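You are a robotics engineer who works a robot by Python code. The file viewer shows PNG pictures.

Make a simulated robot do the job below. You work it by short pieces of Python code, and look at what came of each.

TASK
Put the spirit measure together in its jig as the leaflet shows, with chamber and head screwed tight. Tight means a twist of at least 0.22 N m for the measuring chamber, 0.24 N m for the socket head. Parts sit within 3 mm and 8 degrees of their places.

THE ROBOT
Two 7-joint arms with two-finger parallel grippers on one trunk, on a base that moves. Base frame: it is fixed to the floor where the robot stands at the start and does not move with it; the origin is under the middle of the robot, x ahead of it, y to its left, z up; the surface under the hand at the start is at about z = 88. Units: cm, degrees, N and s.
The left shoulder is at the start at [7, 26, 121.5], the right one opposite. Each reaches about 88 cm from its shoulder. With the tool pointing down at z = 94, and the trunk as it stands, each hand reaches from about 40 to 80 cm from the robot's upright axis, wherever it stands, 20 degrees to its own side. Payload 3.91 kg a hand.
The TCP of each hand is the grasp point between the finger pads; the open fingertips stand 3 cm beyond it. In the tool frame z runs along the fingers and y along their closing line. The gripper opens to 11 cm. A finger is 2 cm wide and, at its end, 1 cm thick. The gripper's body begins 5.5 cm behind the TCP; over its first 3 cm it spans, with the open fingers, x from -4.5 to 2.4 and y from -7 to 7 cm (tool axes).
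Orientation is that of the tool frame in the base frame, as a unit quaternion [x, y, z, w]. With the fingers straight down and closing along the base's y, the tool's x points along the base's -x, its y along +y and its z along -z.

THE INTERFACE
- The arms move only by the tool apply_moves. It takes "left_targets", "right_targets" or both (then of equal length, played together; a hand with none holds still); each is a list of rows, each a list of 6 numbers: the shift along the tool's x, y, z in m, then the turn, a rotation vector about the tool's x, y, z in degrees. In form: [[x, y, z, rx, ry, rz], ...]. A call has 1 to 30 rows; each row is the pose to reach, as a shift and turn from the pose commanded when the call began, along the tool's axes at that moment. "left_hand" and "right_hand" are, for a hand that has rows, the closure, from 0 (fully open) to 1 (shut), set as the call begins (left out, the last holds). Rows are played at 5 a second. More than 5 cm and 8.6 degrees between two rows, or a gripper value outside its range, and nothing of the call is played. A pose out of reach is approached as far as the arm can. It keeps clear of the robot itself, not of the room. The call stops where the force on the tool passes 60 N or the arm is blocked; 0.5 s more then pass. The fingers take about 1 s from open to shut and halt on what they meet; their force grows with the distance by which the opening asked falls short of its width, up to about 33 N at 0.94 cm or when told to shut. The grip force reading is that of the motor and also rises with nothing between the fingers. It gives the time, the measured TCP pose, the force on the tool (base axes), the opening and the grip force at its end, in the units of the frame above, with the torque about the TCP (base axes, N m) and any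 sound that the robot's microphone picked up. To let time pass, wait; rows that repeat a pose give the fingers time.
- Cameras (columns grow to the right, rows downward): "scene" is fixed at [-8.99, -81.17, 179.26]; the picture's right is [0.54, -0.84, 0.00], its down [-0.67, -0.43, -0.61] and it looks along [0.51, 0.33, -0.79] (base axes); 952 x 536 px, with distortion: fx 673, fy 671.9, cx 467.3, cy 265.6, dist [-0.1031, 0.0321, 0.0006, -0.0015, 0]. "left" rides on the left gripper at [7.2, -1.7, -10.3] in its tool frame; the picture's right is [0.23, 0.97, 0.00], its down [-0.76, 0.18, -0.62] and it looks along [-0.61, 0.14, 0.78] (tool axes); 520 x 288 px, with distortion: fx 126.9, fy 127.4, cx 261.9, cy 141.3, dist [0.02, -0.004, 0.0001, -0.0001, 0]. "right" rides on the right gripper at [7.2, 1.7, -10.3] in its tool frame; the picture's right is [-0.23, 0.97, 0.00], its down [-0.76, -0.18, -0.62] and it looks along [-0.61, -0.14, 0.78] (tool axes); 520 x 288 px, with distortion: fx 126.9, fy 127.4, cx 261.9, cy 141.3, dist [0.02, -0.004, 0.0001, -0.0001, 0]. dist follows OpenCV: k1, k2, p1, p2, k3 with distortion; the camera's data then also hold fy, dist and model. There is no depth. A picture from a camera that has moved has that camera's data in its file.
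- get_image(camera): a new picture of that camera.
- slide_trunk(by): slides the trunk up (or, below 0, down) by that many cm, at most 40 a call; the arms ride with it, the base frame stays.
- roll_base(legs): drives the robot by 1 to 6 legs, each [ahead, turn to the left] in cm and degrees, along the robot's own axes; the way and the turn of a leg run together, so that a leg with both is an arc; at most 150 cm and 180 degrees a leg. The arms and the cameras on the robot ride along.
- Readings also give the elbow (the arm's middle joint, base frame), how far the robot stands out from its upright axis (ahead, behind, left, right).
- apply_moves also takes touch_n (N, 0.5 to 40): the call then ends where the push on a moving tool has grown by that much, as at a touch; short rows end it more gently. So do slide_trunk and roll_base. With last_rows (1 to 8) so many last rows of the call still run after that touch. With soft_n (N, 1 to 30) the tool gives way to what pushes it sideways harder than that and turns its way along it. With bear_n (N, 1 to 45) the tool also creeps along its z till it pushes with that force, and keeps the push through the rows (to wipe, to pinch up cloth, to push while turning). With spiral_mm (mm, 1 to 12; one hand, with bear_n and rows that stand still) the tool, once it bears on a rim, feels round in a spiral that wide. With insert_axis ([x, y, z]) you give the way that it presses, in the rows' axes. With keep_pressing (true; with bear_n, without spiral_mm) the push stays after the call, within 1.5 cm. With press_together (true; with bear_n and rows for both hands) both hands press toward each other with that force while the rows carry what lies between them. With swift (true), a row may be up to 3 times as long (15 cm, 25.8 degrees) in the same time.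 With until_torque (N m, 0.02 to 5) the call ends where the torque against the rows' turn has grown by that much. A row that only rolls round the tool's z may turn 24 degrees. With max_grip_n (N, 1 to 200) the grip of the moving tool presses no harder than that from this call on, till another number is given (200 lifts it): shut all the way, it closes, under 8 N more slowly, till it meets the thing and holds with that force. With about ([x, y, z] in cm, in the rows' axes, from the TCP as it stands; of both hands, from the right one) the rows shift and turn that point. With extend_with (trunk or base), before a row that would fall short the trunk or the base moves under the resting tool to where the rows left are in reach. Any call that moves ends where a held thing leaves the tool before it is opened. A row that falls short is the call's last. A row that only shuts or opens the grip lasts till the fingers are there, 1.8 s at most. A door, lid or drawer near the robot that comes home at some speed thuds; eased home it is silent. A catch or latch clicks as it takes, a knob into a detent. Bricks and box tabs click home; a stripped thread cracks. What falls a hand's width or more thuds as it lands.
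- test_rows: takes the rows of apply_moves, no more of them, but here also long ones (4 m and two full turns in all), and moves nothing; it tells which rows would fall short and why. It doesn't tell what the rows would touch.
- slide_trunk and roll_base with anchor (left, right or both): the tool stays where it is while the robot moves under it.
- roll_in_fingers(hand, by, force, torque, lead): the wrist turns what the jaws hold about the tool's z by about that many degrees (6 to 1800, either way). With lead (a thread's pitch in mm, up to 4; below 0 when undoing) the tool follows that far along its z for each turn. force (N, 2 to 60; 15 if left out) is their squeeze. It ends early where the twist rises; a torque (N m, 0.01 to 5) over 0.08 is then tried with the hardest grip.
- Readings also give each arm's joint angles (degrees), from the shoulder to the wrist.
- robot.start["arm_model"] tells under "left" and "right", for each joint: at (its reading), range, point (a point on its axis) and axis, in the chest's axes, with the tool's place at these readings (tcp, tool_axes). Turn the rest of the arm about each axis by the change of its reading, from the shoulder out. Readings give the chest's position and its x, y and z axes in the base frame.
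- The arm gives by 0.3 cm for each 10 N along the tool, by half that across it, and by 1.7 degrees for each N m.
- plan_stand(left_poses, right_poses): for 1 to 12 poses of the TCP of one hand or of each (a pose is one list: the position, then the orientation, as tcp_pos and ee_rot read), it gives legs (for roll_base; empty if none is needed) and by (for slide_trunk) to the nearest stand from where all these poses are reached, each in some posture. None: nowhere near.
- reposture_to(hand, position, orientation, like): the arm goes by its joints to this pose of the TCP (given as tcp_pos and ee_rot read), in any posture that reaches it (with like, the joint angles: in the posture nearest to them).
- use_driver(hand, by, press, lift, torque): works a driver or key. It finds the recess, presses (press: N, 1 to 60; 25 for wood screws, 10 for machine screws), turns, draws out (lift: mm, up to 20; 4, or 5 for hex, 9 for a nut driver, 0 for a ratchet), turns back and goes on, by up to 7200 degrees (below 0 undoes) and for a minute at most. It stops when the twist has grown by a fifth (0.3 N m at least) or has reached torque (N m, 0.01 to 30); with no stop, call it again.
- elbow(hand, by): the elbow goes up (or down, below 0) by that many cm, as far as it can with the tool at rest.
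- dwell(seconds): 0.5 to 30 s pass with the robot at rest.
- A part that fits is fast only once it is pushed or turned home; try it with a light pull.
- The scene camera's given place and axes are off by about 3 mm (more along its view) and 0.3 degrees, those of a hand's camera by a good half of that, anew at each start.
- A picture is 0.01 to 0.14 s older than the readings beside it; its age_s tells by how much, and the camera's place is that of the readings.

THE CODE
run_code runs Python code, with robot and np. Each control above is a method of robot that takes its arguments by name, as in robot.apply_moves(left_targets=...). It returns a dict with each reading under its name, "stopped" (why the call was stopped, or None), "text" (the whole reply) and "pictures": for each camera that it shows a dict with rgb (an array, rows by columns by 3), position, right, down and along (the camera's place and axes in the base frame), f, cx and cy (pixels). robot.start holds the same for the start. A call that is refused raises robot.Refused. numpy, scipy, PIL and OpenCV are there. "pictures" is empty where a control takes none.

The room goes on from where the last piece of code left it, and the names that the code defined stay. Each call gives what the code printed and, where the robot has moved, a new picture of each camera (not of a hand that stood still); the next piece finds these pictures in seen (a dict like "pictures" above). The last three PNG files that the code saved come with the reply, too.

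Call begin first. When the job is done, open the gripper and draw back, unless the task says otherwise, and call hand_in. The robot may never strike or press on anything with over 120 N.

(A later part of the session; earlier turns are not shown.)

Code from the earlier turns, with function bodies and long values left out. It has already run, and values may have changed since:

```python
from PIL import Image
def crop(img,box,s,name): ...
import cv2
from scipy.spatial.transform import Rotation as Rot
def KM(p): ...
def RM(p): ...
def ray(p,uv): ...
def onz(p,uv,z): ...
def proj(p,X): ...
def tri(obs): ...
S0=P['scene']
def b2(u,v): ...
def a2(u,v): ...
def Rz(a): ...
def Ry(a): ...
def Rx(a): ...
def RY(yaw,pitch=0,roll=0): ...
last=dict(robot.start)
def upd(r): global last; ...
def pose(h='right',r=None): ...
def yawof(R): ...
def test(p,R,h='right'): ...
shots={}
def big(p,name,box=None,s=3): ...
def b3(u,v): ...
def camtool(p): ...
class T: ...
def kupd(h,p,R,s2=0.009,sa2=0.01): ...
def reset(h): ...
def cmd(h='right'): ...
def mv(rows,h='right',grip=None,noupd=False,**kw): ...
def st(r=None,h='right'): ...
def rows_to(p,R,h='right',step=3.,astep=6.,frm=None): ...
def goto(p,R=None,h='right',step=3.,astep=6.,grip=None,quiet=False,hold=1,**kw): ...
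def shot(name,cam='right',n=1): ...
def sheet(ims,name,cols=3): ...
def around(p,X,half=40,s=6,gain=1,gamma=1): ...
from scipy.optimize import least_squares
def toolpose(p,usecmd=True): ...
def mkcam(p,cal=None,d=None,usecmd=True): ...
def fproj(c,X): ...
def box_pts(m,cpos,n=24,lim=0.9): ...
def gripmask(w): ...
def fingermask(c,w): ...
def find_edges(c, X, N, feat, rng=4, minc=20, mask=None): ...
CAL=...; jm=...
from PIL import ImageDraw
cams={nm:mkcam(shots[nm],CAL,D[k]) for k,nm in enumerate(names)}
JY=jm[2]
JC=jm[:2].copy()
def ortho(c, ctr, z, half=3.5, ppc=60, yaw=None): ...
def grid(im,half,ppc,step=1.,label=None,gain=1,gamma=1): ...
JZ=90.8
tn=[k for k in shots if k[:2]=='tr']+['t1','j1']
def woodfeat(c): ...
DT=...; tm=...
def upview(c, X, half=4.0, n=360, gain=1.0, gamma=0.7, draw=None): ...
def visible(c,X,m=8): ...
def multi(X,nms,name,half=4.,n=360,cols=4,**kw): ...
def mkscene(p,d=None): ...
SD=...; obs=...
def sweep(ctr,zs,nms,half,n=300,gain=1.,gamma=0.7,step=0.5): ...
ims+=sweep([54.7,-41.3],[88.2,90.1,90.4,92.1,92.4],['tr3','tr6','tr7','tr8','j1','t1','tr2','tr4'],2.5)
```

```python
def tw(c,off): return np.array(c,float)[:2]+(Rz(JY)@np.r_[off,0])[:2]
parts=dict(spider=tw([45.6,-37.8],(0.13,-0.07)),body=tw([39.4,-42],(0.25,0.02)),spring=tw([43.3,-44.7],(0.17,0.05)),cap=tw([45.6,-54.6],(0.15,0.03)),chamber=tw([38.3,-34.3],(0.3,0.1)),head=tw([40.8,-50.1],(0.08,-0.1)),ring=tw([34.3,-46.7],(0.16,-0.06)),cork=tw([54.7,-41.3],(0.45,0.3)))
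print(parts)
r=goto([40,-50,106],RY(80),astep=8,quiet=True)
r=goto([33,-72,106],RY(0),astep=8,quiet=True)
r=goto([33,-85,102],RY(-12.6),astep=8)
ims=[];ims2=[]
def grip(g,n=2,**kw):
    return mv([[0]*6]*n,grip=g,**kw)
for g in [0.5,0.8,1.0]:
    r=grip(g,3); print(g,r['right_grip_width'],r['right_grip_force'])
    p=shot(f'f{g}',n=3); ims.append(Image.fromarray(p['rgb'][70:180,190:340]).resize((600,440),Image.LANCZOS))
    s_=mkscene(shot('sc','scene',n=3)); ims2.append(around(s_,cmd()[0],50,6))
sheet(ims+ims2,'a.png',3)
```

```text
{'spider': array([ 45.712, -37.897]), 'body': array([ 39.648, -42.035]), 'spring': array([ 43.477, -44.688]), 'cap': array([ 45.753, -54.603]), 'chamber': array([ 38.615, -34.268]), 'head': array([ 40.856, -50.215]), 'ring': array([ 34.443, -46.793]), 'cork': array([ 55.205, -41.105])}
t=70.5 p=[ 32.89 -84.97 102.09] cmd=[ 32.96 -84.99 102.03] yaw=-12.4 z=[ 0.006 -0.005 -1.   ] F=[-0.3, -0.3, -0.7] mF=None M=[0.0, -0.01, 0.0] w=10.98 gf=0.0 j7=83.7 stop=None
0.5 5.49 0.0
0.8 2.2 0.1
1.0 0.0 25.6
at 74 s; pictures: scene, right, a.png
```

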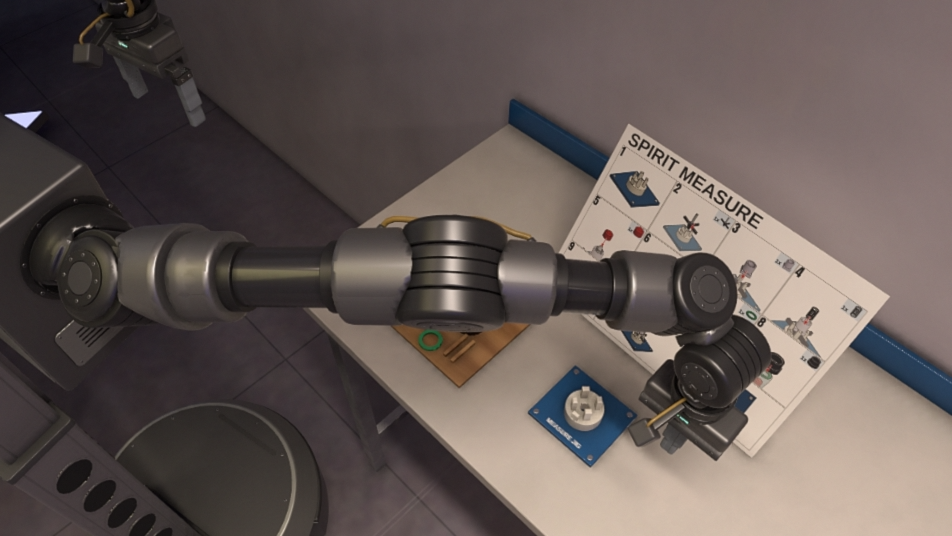

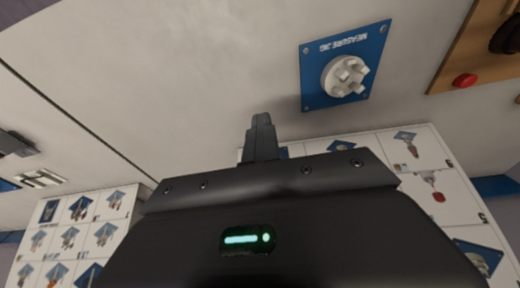

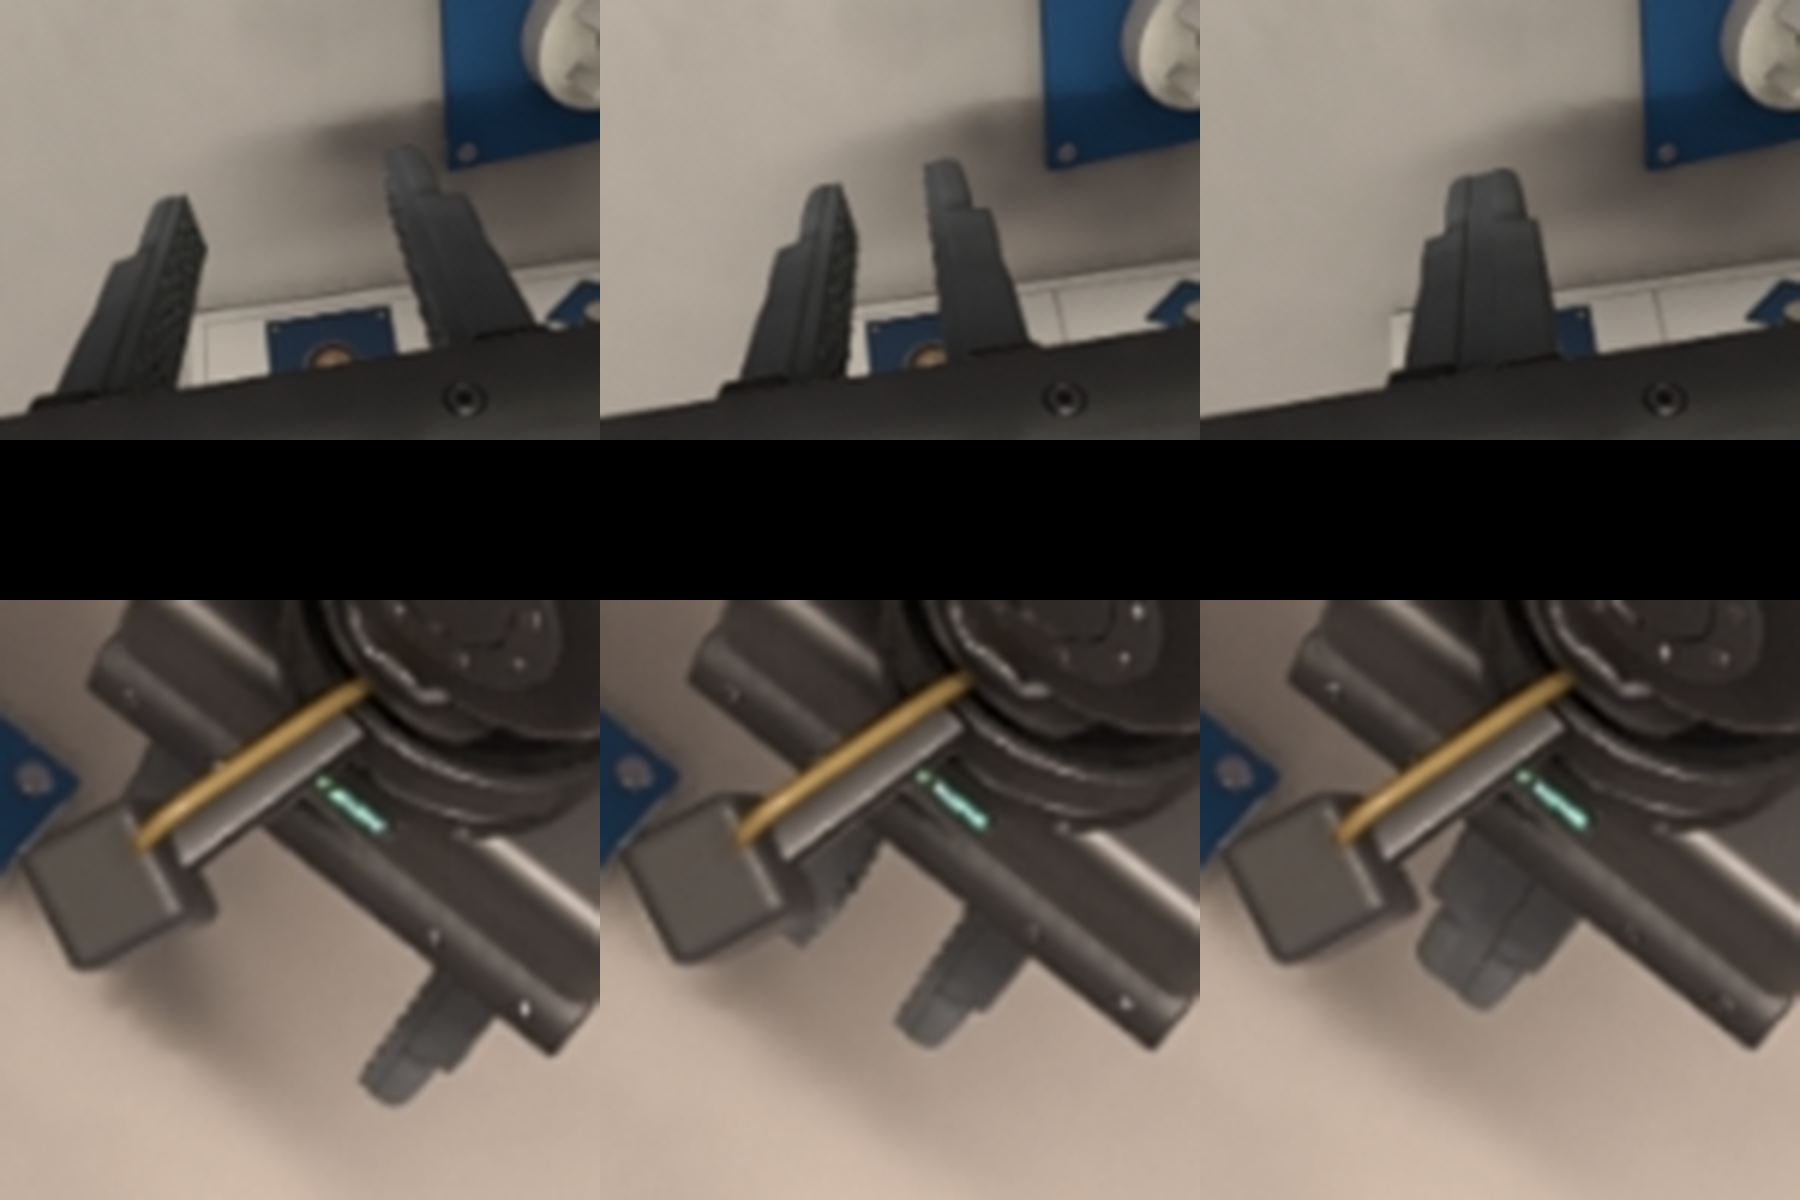

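```python
def locate(p,use=('jig','tray'),extra=None,verbose=True,prior=0.07):
    d=np.zeros(6)
    for it in range(3):
        c=mkcam(p,CAL,d); obs=[]
        mask=fingermask(c,p['w'])
        if extra is not None: mask=mask|extra(c)
        for nm,m,feat in [('jig',jm,c['rgb'][...,0].astype(float)),('tray',tm,woodfeat(c))]:
            if nm not in use: continue
            X,N=box_pts(m,c['position'],n=40,lim=0.93); e,n,ok=find_edges(c,X,N,feat,rng=3 if it==0 else 1.5,minc=25,mask=mask)
            ok&=np.linalg.norm(X-c['position'],axis=1)<36
            obs.append((X,e,n,ok,m[7]))
        def res(d):
            c=mkcam(p,CAL,d); out=[]
            for X,e,n,ok,b in obs:
                rr=(np.sum((fproj(c,X)-e)*n,1)+b)[ok]/0.3; out.append(np.sign(rr)*np.sqrt(np.log1p(rr**2)))
            out.append(d/[prior,prior,prior,.06,.06,.06]); return np.concatenate(out)
        s=least_squares(res,d); d=s.x
    c=mkcam(p,CAL,d)
    if verbose: print('  loc tp',c['tp'],'d',d,'n',[int(o[3].sum()) for o in obs],'cost %.1f'%s.cost,'tp-cmd',c['tp']-p['cmd'][0],'z',c['tR'][:,2],'yaw %.2f'%yawof(c['tR']))
    return c
def look(name='x',n=3,**kw):
    c=locate(shot(name,n=n),**kw); cams[name]=c; return c
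r=grip(0.96)
r=goto([33,-84.5,92.0],RY(-12.6),step=2,hold=2)
c=look()
for i in range(12):
    r=mv([[0,0,0.001,0,0,0]]*4,noupd=True)
    f=r['right_mean force']; print(cmd()[0],r['right_tcp_pos'],f)
    if f[2]>2.5 or r['stopped']: break
c=look('touch',prior=0.15)
r=goto(cmd()[0]+[0,0,3],hold=2)
def totool(c,uv,axis,val):
    d=c['tR'].T@ray(c,uv); o=c['tR'].T@(c['position']-c['tp']); return o+d*(val-o[axis])/d[axis]
# finger faces rectified in the tool frame, plane x=+1
def toolview(c,axis=0,val=1.,half=4,ppc=60,ctr=(0,0),gamma=0.6):
    n=int(2*half*ppc); a=(np.arange(n)-n/2+0.5)/ppc; U,V=np.meshgrid(a,a)
    Xt=np.stack([0*U+val,U+ctr[0],V+ctr[1]],-1) if axis==0 else np.stack([V+ctr[1],U+ctr[0],0*U+val],-1)
    uv=fproj(c,c['tp']+Xt@c['tR'].T).astype(np.float32)
    return grid(cv2.remap(c['rgb'],uv[...,0],uv[...,1],cv2.INTER_CUBIC),half,ppc,step=0.5,gamma=gamma)
sheet([toolview(mkcam(shots[k]),0,1.,4,62,(0,1)) for k in ['f0.5','f0.8','f1.0']],'a.png')
```

```text
t=76.7 p=[ 32.83 -84.27  92.17] cmd=[ 32.97 -84.46  92.03] yaw=-12.6 z=[ 0.002  0.002 -1.   ] F=[-0.9, 0.1, 1.3] mF=[0.87, -0.02, -0.29] M=[0.04, 0.0, 0.0] w=0.42 gf=0.0 j7=95.0 stop=None
  loc tp [ 32.895 -84.335  92.051] d [ 0.004  0.075 -0.065  0.012 -0.043 -0.008] n [122, 11] cost 14.3 tp-cmd [-0.075  0.124  0.021] z [ 0.002  0.001 -1.   ] yaw -12.70
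[ 32.97  -84.459  91.931] [33.03, -84.37, 92.02] [0.29, 0.12, 0.34]
[ 32.97  -84.459  91.831] [33.07, -84.36, 91.9] [0.48, -0.04, 0.11]
[ 32.97  -84.459  91.731] [32.97, -84.38, 91.77] [-0.05, 0.05, -0.04]
[ 32.97  -84.459  91.631] [32.93, -84.47, 91.69] [0.13, -0.28, 0.33]
[ 32.97  -84.459  91.531] [32.94, -84.5, 91.64] [0.02, -0.08, 0.14]
[ 32.97  -84.459  91.431] [33.06, -84.38, 91.53] [-0.14, -0.21, -0.2]
[ 32.97  -84.458  91.331] [32.88, -84.31, 91.43] [0.29, -0.07, -0.52]
[ 32.97  -84.458  91.231] [33.13, -84.49, 91.22] [0.05, -0.01, -0.25]
[ 32.97  -84.458  91.131] [33.14, -84.44, 91.13] [0.1, -0.01, 0.01]
[ 32.97  -84.458  91.031] [33.02, -84.38, 91.1] [0.1, 0.03, 0.24]
[ 32.97  -84.458  90.931] [33.04, -84.4, 91.07] [0.1, -0.14, 0.18]
[ 32.97  -84.458  90.831] [32.95, -84.35, 91.15] [0.69, -0.65, 2.53]
  loc tp [ 33.01  -84.351  90.928] d [ 0.049  0.071 -0.042  0.011 -0.012 -0.005] n [101, 3] cost 5.7 tp-cmd [0.04  0.107 0.098] z [ 0.003 -0.    -1.   ] yaw -12.71
t=89.1 p=[ 32.93 -84.36  93.8 ] cmd=[ 32.96 -84.43  93.82] yaw=-12.6 z=[ 0.     0.002 -1.   ] F=[0.2, 0.3, 0.0] mF=[-0.28, 0.03, 0.57] M=[0.05, -0.02, 0.01] w=0.42 gf=0.1 j7=92.9 stop=None
at 89 s; pictures: scene, right, a.png
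```

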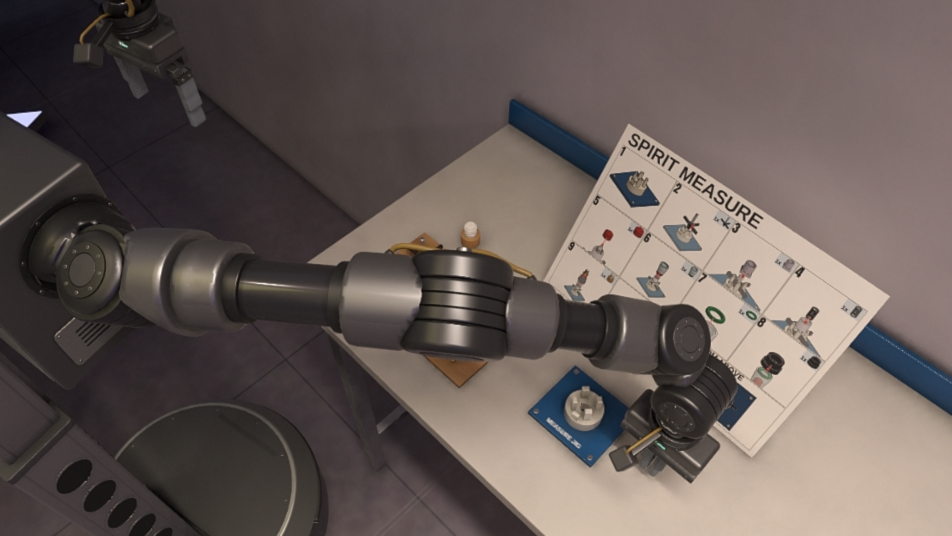

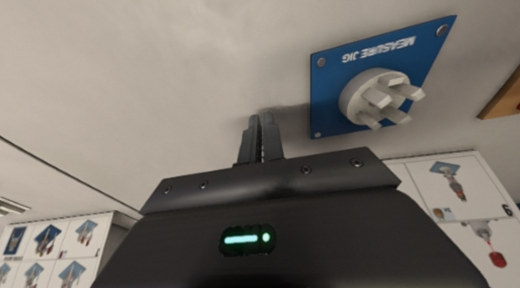

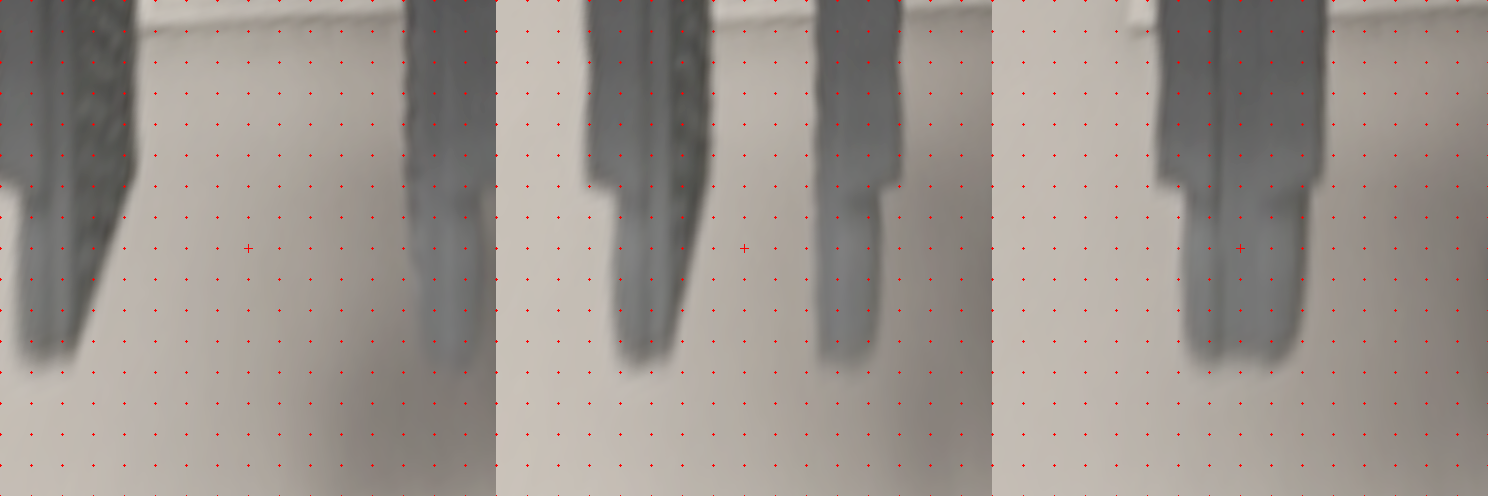

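```python
FT=2.83; YC=0.04
def G(w): return float(np.clip(1-w/11,0,1))
def servo(target,R,n=2,tol=0.025,name='x',use=('jig','tray'),extra=None,step=1.5,**kw):
    # bring the picture-located TCP to target, orientation to R
    for i in range(n+1):
        c=look(name,use=use,extra=extra)
        e=np.array(target)-c['tp']; er=Rot.from_matrix(R@c['tR'].T).as_rotvec(degrees=True)
        if (np.abs(e[:2]).max()<tol and abs(e[2])<2*tol and np.linalg.norm(er)<0.2) or i==n: break
        p0,Rc=cmd(); Rn=Rot.from_rotvec(er,degrees=True).as_matrix()@Rc if np.linalg.norm(er)>0.12 else Rc
        r=goto(p0+e,Rn,step=step,hold=2,quiet=True,noupd=True,**kw)
        if r['stopped']: break
    print('  servo err',e,er)
    return c
def rel(d,step=1.5,hold=2,**kw):
    return goto(cmd()[0]+np.array(d,float),step=step,hold=hold,noupd=True,**kw)
r=goto([33,-82,104],RY(JY),quiet=True)
Rg=RY(JY)
tgt=np.r_[parts['spider'],101.5]-Rg@[0,YC,0]
print(test(tgt+[0,0,2],Rg)['text'])
r=goto(tgt+[0,0,2],Rg,grip=G(3.0))
print(test(tgt+[0,0,-5],Rg)['text'])
r=goto(tgt,Rg,hold=2); print(r['right_joint angles'])
c=servo(tgt,Rg,name='sp0')
big(c,'a.png',(180,30,340,170),6)
```

```text
every row is in reach
t=94.4 p=[ 45.82 -37.91 103.59] cmd=[ 45.77 -37.92 103.55] yaw=-12.7 z=[-0.006 -0.003 -1.   ] F=[-0.3, -0.2, -0.2] mF=None M=[-0.05, 0.01, 0.0] w=3.0 gf=0.0 j7=165.5 stop=None
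every row is in reach
t=95.4 p=[ 45.75 -37.85 101.51] cmd=[ 45.72 -37.91 101.5 ] yaw=-12.7 z=[-0.004  0.002 -1.   ] F=[0.4, -0.3, 0.7] mF=[-0.07, 0.1, -0.61] M=[-0.02, 0.0, 0.0] w=3.0 gf=0.1 j7=166.0 stop=None
[-45.5, 136.2, 32.4, 117.9, -55.7, 16.8, 166.0]
  loc tp [ 45.664 -37.915 101.529] d [-0.071 -0.022  0.032 -0.022  0.01  -0.017] n [0, 118] cost 16.2 tp-cmd [-0.055 -0.01   0.025] z [-0.001  0.001 -1.   ] yaw -12.70
  loc tp [ 45.715 -37.954 101.485] d [-0.06  -0.033  0.026 -0.015  0.006 -0.021] n [0, 118] cost 16.1 tp-cmd [-0.043 -0.028  0.011] z [-0.     0.001 -1.   ] yaw -12.71
  servo err [-0.012  0.019  0.015] [-0.043 -0.02   0.11 ]
at 96 s; pictures: scene, right, a.png
```

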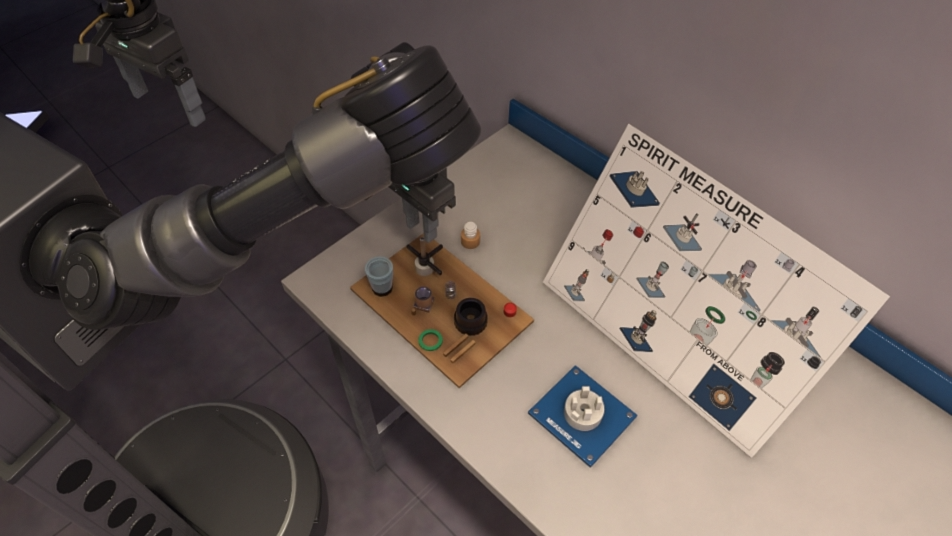

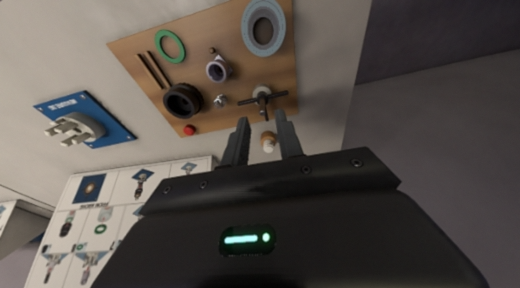

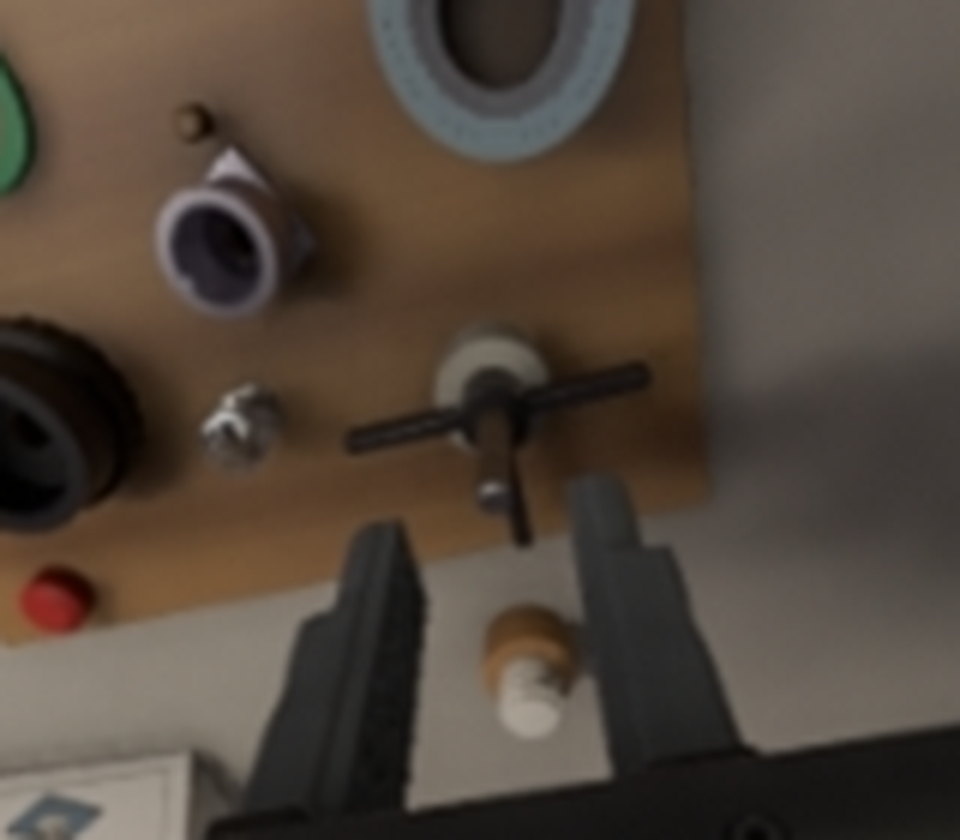

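```python
def circ(ctr,r,z,n=60):
    a=np.linspace(0,2*np.pi,n,endpoint=False); return np.c_[ctr[0]+r*np.cos(a),ctr[1]+r*np.sin(a),np.full(n,z)]
r=rel([0,0,-4.9],touch_n=4)
tgt[2]=96.6
c=servo(tgt,Rg,name='sp1')
S=parts['spider']
ims=[upview(c,np.r_[S,93.5],4.5,600,draw=[circ(S,0.4,96.7,30),circ(S,0.8,91.9),circ(S,1.6,90.45)]),grid(ortho(c,S,91.6,5,60),5,60,gamma=0.7),grid(ortho(c,S,96.7,1.5,200),1.5,200,step=.5,gamma=0.7)]
sheet(ims,'a.png')
```

```text
t=98.6 p=[ 45.74 -37.92  96.68] cmd=[ 45.76 -37.93  96.57] yaw=-12.7 z=[-0.004  0.002 -1.   ] F=[0.6, -0.1, -0.3] mF=[-0.08, 0.19, -0.12] M=[0.03, -0.01, -0.02] w=3.0 gf=0.1 j7=165.8 stop=None
  loc tp [ 45.709 -38.025  96.583] d [-0.009 -0.068  0.01  -0.017  0.02  -0.036] n [0, 103] cost 16.0 tp-cmd [-0.05  -0.099  0.009] z [-0.001  0.    -1.   ] yaw -12.71
  loc tp [ 45.771 -37.865  96.591] d [ 0.038 -0.004  0.018 -0.004  0.006  0.   ] n [0, 105] cost 16.0 tp-cmd [ 0.019 -0.028 -0.001] z [-0.001  0.002 -1.   ] yaw -12.76
  loc tp [ 45.671 -37.872  96.634] d [-0.006 -0.009 -0.02  -0.001 -0.006 -0.039] n [0, 105] cost 14.9 tp-cmd [-0.013  0.035  0.034] z [-0.001  0.001 -1.   ] yaw -12.21
  servo err [ 0.032 -0.064 -0.034] [-0.059 -0.064 -0.382]
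at 100 s; pictures: scene, right, a.png
```

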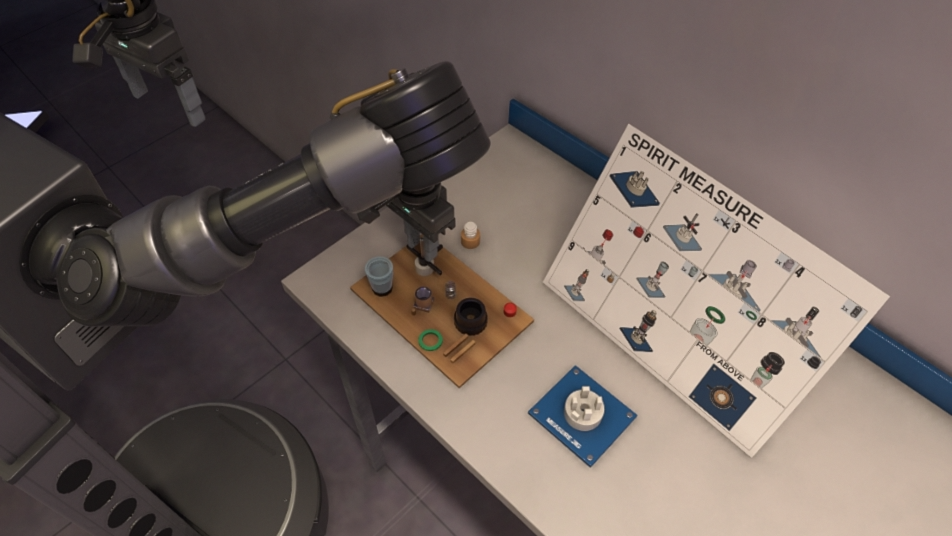

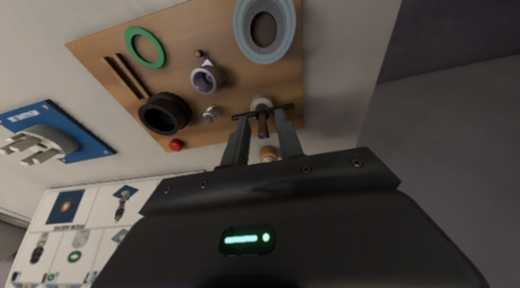

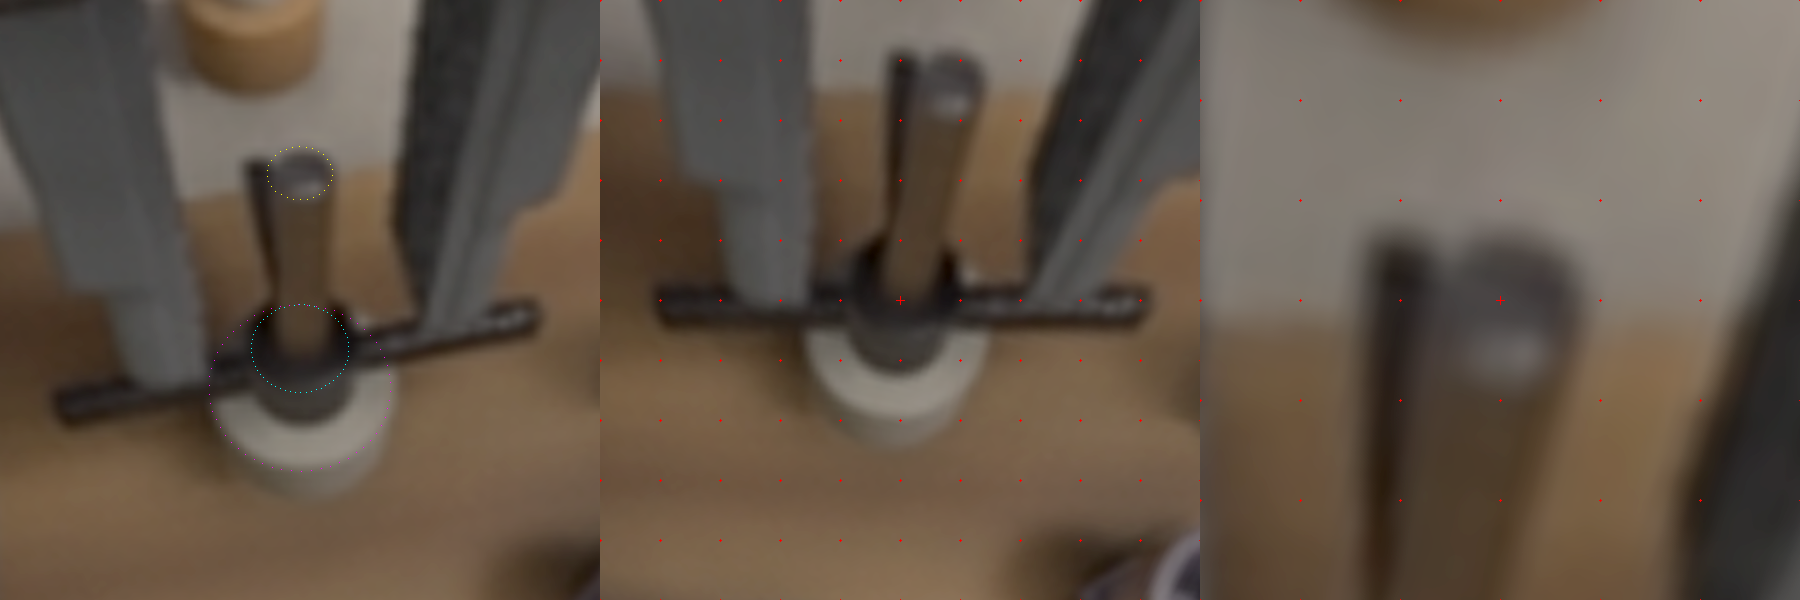

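```python
r=rel([0.0,-0.08,0],quiet=True)
r=grip(1.0,8,max_grip_n=20,noupd=True); st()
c=look('sp2')
ims=[grid(ortho(c,S,91.6,5,60),5,60,gamma=0.7)]
print('in tool',c['tR'].T@(np.r_[S,90.45]-c['tp']))
r=rel([0,0,1.0],step=0.3)
r=rel([0,0,3.5],step=0.7)
c=look('sp3')
ims.append(upview(c,c['tp']+[0,0,-5],5,600))
s_=mkscene(shot('sc','scene',n=3)); ims.append(upview(s_,c['tp']+[0,0,-6],6,600))
sheet(ims,'a.png')
```

```text
t=104.0 p=[ 45.72 -37.96  96.56] cmd=[ 45.68 -37.99  96.6 ] yaw=-12.2 z=[ 0.002 -0.004 -1.   ] F=[-0.6, 0.7, 1.0] mF=[0.02, -0.06, 0.33] M=[0.03, -0.01, 0.02] w=0.69 gf=25.3 j7=165.7 stop=None
  loc tp [ 45.679 -37.938  96.514] d [ 0.014  0.021 -0.03   0.004 -0.013 -0.078] n [0, 112] cost 16.9 tp-cmd [-0.005  0.05  -0.087] z [ 0.001 -0.005 -1.   ] yaw -12.22
in tool [-0.01   0.074  6.063]
t=105.3 p=[ 45.7  -37.9   97.36] cmd=[ 45.68 -37.99  97.6 ] yaw=-12.2 z=[ 0.002 -0.004 -1.   ] F=[-0.2, -0.6, -0.2] mF=[-0.1, 0.04, 0.14] M=[-0.01, 0.02, 0.01] w=0.69 gf=24.8 j7=165.7 stop=None
t=106.9 p=[ 45.68 -37.85 100.97] cmd=[ 45.68 -37.99 101.1 ] yaw=-12.2 z=[ 0.002 -0.004 -1.   ] F=[0.0, -0.7, -0.3] mF=[0.07, 0.13, -0.19] M=[-0.04, 0.0, 0.0] w=0.69 gf=25.1 j7=166.0 stop=None
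  loc tp [ 45.667 -37.882 101.041] d [-0.049  0.055 -0.006  0.017 -0.009 -0.049] n [0, 120] cost 17.3 tp-cmd [-0.017  0.105 -0.06 ] z [ 0.002 -0.005 -1.   ] yaw -12.22
at 107 s; pictures: scene, right, a.png
```

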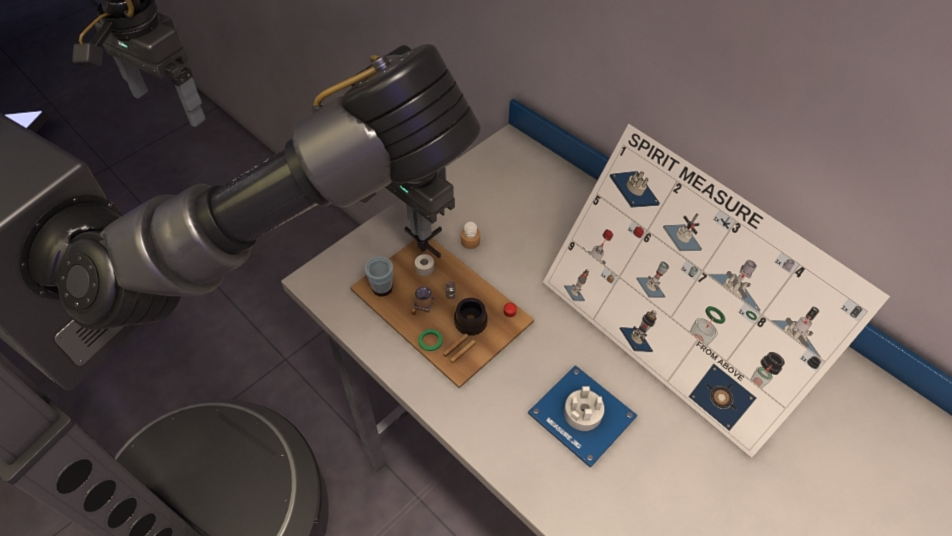

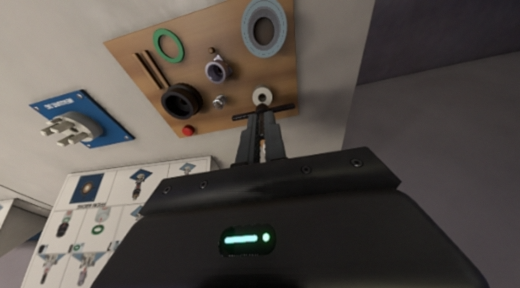

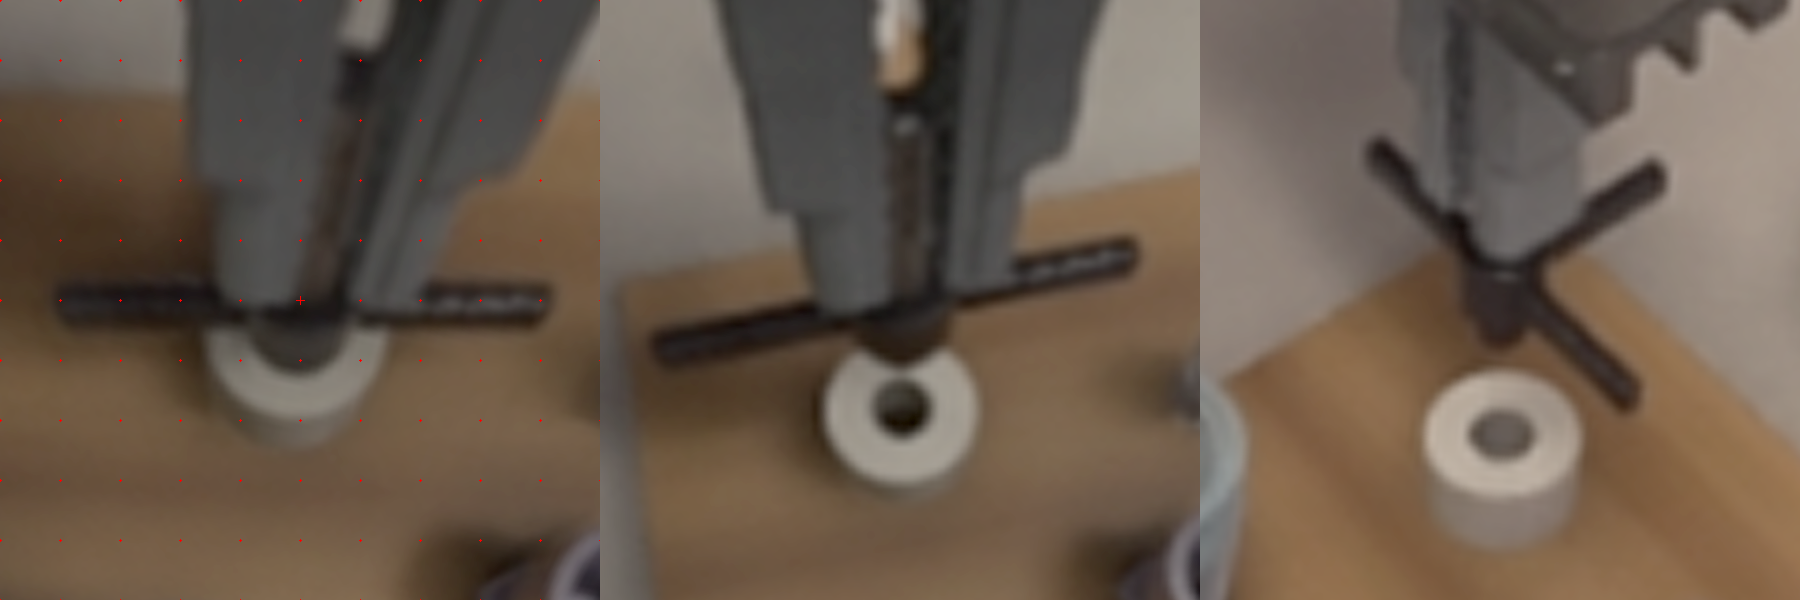

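```python
Rp=RY(-12.3)
off=np.array([0.0,0.05,6.06])
tgt=np.r_[JC,JZ]-Rp@off
r=rel([0,0,3],quiet=True)
r=goto(tgt+[0,0,7],Rp)
r=goto(tgt+[0,0,2.4],Rp,step=1.5,hold=2,touch_n=4)
c=servo(tgt+[0,0,2.4],Rp,name='sp4')
s_=mkscene(shot('sc','scene',n=3))
tip=c['tp']+c['tR']@(off+[0,0,1.3])
dr=[circ(JC,0.62,JZ,30),circ(tip,0.5,tip[2],30),circ(JC,2.8,JZ)]
sheet([upview(c,np.r_[JC,92.5],5,700,draw=dr),upview(s_,np.r_[JC,92.5],5,700,draw=dr)],'a.png',2)
```

```text
t=111.0 p=[ 36.2  -72.95 103.89] cmd=[ 36.17 -72.85 103.88] yaw=-12.2 z=[ 0.002 -0.002 -1.   ] F=[-0.2, 0.8, 0.4] mF=None M=[-0.04, 0.01, 0.03] w=0.7 gf=25.3 j7=97.6 stop=None
t=113.3 p=[ 36.26 -72.57  99.28] cmd=[ 36.18 -72.68  99.27] yaw=-12.2 z=[ 0.002 -0.004 -1.   ] F=[-0.3, -0.8, -0.5] mF=[-0.33, 0.22, -0.27] M=[0.01, 0.0, 0.04] w=0.7 gf=24.7 j7=100.1 stop=None
  loc tp [ 36.164 -72.564  99.252] d [-0.004  0.065 -0.019 -0.025  0.033 -0.013] n [115, 51] cost 14.1 tp-cmd [-0.012  0.118 -0.015] z [ 0.001 -0.005 -1.   ] yaw -12.18
  loc tp [ 36.131 -72.782  99.188] d [ 0.023  0.067  0.001 -0.03   0.043  0.022] n [115, 51] cost 16.6 tp-cmd [-0.011  0.079 -0.087] z [-0.003  0.002 -1.   ] yaw -12.22
  loc tp [ 36.14  -72.65   99.284] d [-0.032  0.052 -0.013 -0.034  0.035  0.035] n [114, 51] cost 12.1 tp-cmd [-0.001  0.171 -0.063] z [-0.003  0.001 -1.   ] yaw -12.22
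  servo err [-0.01  -0.092 -0.024] [-0.085 -0.182 -0.075]
at 115 s; pictures: scene, right, a.png
```

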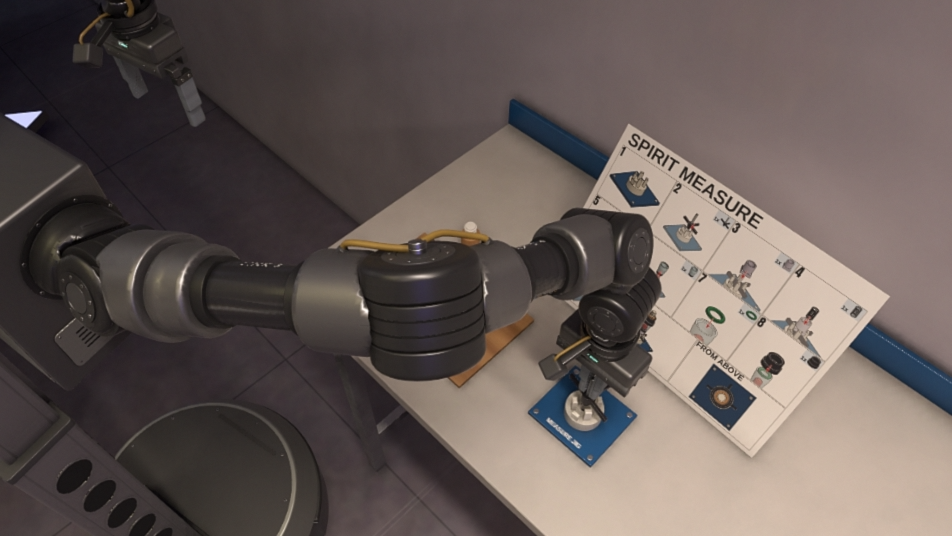

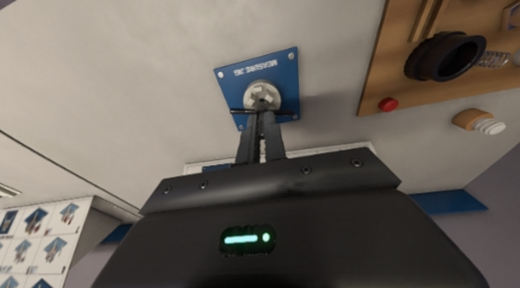

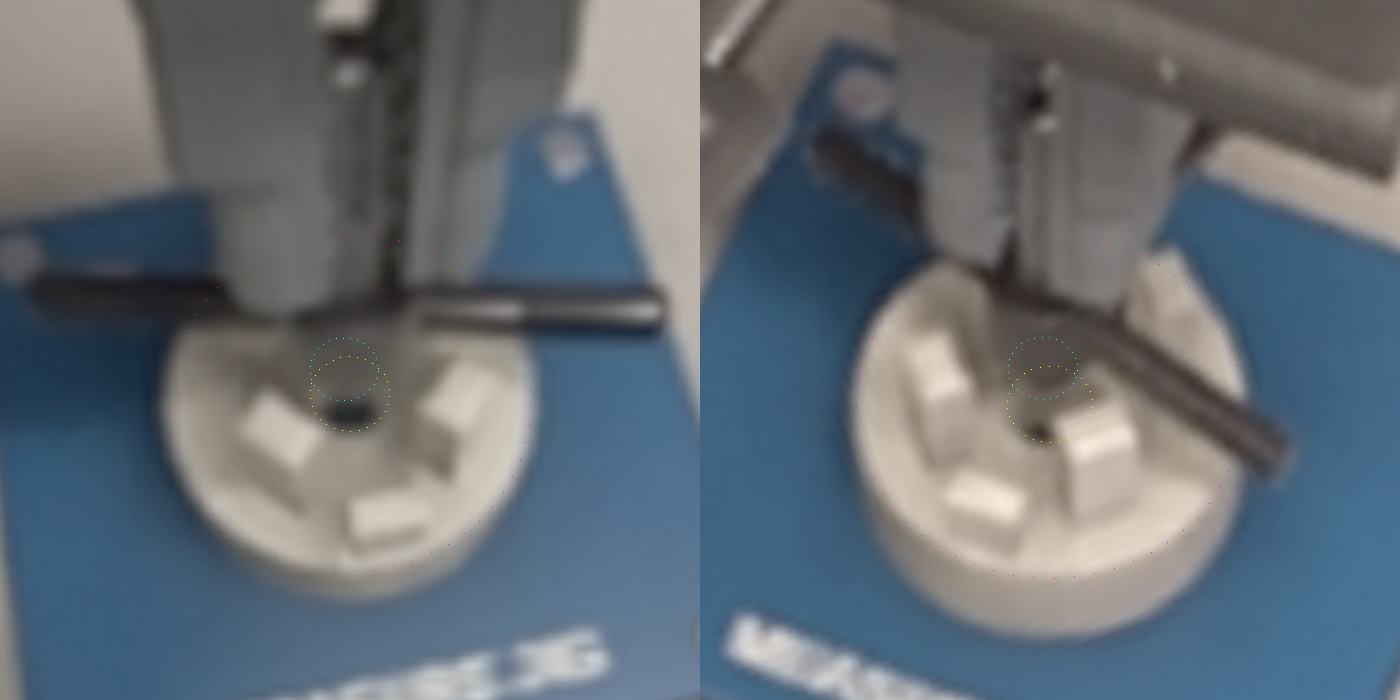

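```python
def wmove(d,n=4,**kw):
    p0,R=cmd(); x=list(R.T@np.array(d,float)/100)+[0,0,0]
    return mv([x]*n,noupd=True,**kw)
def descend(zend,step=0.15,fmax=3.,n=4,verbose=True):
    while cmd()[0][2]>zend+1e-3:
        dz=min(step,cmd()[0][2]-zend)
        r=wmove([0,0,-dz],n); f=np.array(r.get('right_mean force',r['right_ft_force']))
        snd=[l for l in r['text'].split('\n') if any(w in l.lower() for w in ['sound','heard','click','thud','crack'])]
        if verbose: print('   cmd z %.2f'%cmd()[0][2],r['right_tcp_pos'],f,r['right_moment'],r['right_grip_width'],snd or '')
        if r['stopped']: print(r['stopped']); return False
        if f[2]>fmax or np.linalg.norm(f[:2])>max(fmax,3): return False
    return True
r=wmove([0,-0.06,-0.5]); c=look()
print('tip err',c['tp']+c['tR']@(off+[0,0,1.3])-np.r_[JC,JZ])
ok=descend(96.7,0.15,2.5)
c=look('sp5'); print('hub err',c['tp']+c['tR']@off-np.r_[JC,JZ])
s_=mkscene(shot('sc','scene',n=3))
sheet([upview(c,np.r_[JC,92.5],5,700),upview(s_,np.r_[JC,92.5],5,700)],'a.png',2)
```

```text
loc tp [ 36.139 -72.745  98.987] d [ 0.042  0.086  0.009 -0.013  0.036  0.02 ] n [114, 51] cost 11.9 tp-cmd [-0.003  0.136  0.14 ] z [-0.003  0.003 -1.   ] yaw -12.17
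tip err [-0.012  0.022  0.827]
   cmd z 98.70 [36.17, -72.77, 99.04] [-0.13  3.22  5.84] [0.12, -0.05, 0.05] 0.7 
  loc tp [ 36.163 -72.745  98.954] d [ 0.063  0.041 -0.078 -0.028  0.022 -0.058] n [114, 51] cost 14.5 tp-cmd [0.021 0.136 0.258] z [ 0.001  0.005 -1.   ] yaw -12.48
hub err [0.041 0.029 2.095]
at 117 s; pictures: scene, right, a.png
```

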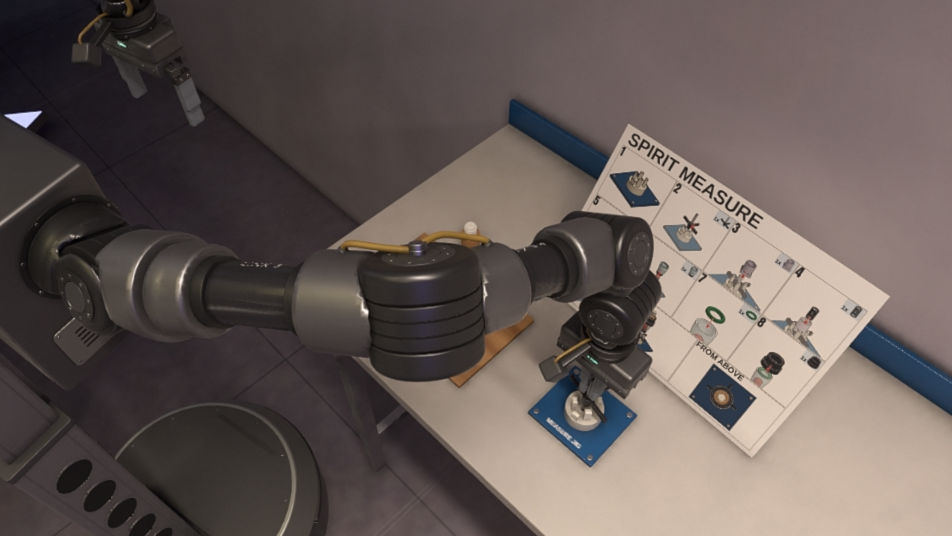

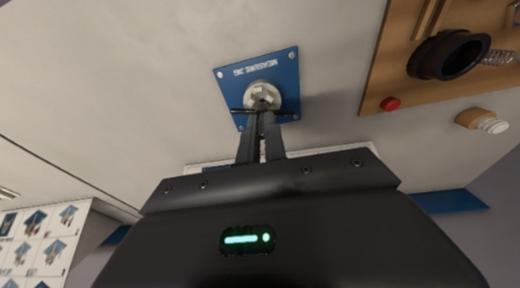

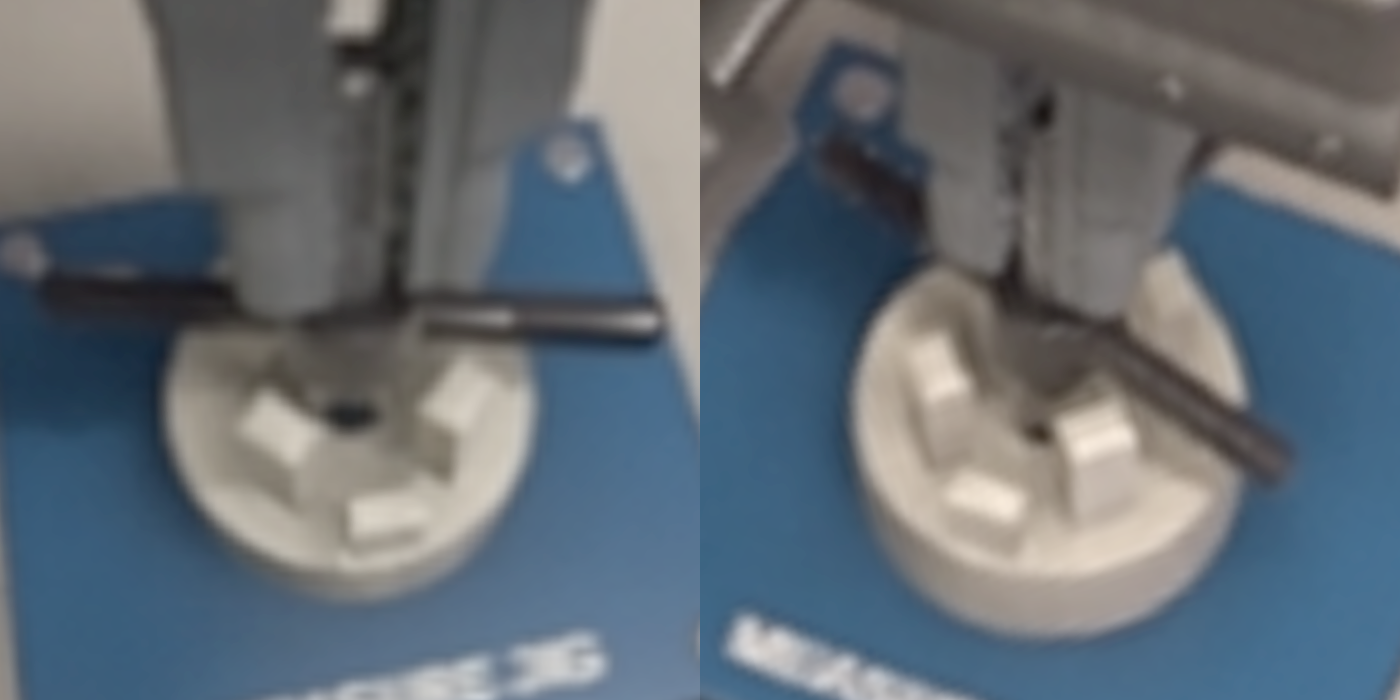

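```python
def ft(n=8):
    F=[];M=[]
    for i in range(n):
        r=upd(robot.dwell(seconds=0.5)); F.append(r.get('right_mean force',r['right_ft_force'])); M.append(r['right_moment'])
    return np.mean(F,0),np.mean(M,0),np.std(M,0)
def loa(F,M,zs=(-3,-5.7,-7,-8.1)):
    r0=np.cross(F,M)/(F@F)*100
    return [(r0+F*(z-r0[2])/F[2]).round(2) for z in zs]
F,M,sM=ft(10); print(F,M,sM,loa(F,M))
print(last['text'])
r=wmove([0,0.06,0.6]); F0,M0,sM=ft(10); print('free',F0,M0,sM)
print(loa(F-F0,M-M0))
c=look('sp6')
big(shots['sp6'],'a.png',(210,60,320,170),8)
```

```text
[0.228 2.907 5.35 ] [ 0.136 -0.069  0.06 ] [0.02  0.019 0.028] [array([ 1.38,  0.89, -3.  ]), array([ 1.27, -0.57, -5.7 ]), array([ 1.21, -1.28, -7.  ]), array([ 1.17, -1.88, -8.1 ])]
clock: 121.6
left_tcp_pos: [30.96, -6.22, 123.04]
left_ee_rot: [0.0, 1.0, 0.0, -0.001]
left_ft_force: [-1.1, 0.3, 0.4]
left_mean force: [0.31, 0.35, 0.28]
left_moment: [0.02, -0.03, -0.01]
left_grip_width: 11.01
left_grip_force: 0.0
left_joint angles: [137.9, -5.7, -83.1, 104.7, -75.0, 45.8, -150.2]
left_elbow: [31.86, 18.9, 149.62]
right_tcp_pos: [36.18, -72.77, 99.03]
right_ee_rot: [0.109, 0.994, 0.002, 0.0]
right_ft_force: [0.4, 2.2, 6.1]
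right_mean force: [0.65, 3.29, 5.06]
right_moment: [0.14, -0.07, 0.04]
right_grip_width: 0.7
right_grip_force: 24.9
right_joint angles: [-25.8, 111.9, -3.6, 76.5, -63.7, 26.6, 99.6]
right_elbow: [15.77, -61.04, 132.59]
trunk travel left (down, up): [-72.5, 21.5]
robot x, y, heading: [0.22, -0.66, 0.2]
stands out: [40.9, 28.4, 32.3, 78.8]
chest position: [-0.06, 0.02, 121.49]
chest axes: [[1.0, 0.0, 0.0002], [0.0, 1.0, -0.0008], [-0.0002, 0.0008, 1.0]]
free [-0.023 -0.066 -0.206] [ 0.002 -0.004  0.006] [0.025 0.027 0.019]
[array([ 1.22,  0.79, -3.  ]), array([ 1.1 , -0.65, -5.7 ]), array([ 1.04, -1.35, -7.  ]), array([ 0.99, -1.94, -8.1 ])]
  loc tp [ 36.112 -72.815  99.211] d [ 0.003 -0.002 -0.082 -0.018  0.03  -0.013] n [114, 51] cost 14.5 tp-cmd [-0.03   0.007 -0.086] z [-0.002  0.002 -1.   ] yaw -12.64
at 128 s; pictures: scene, a.png
```

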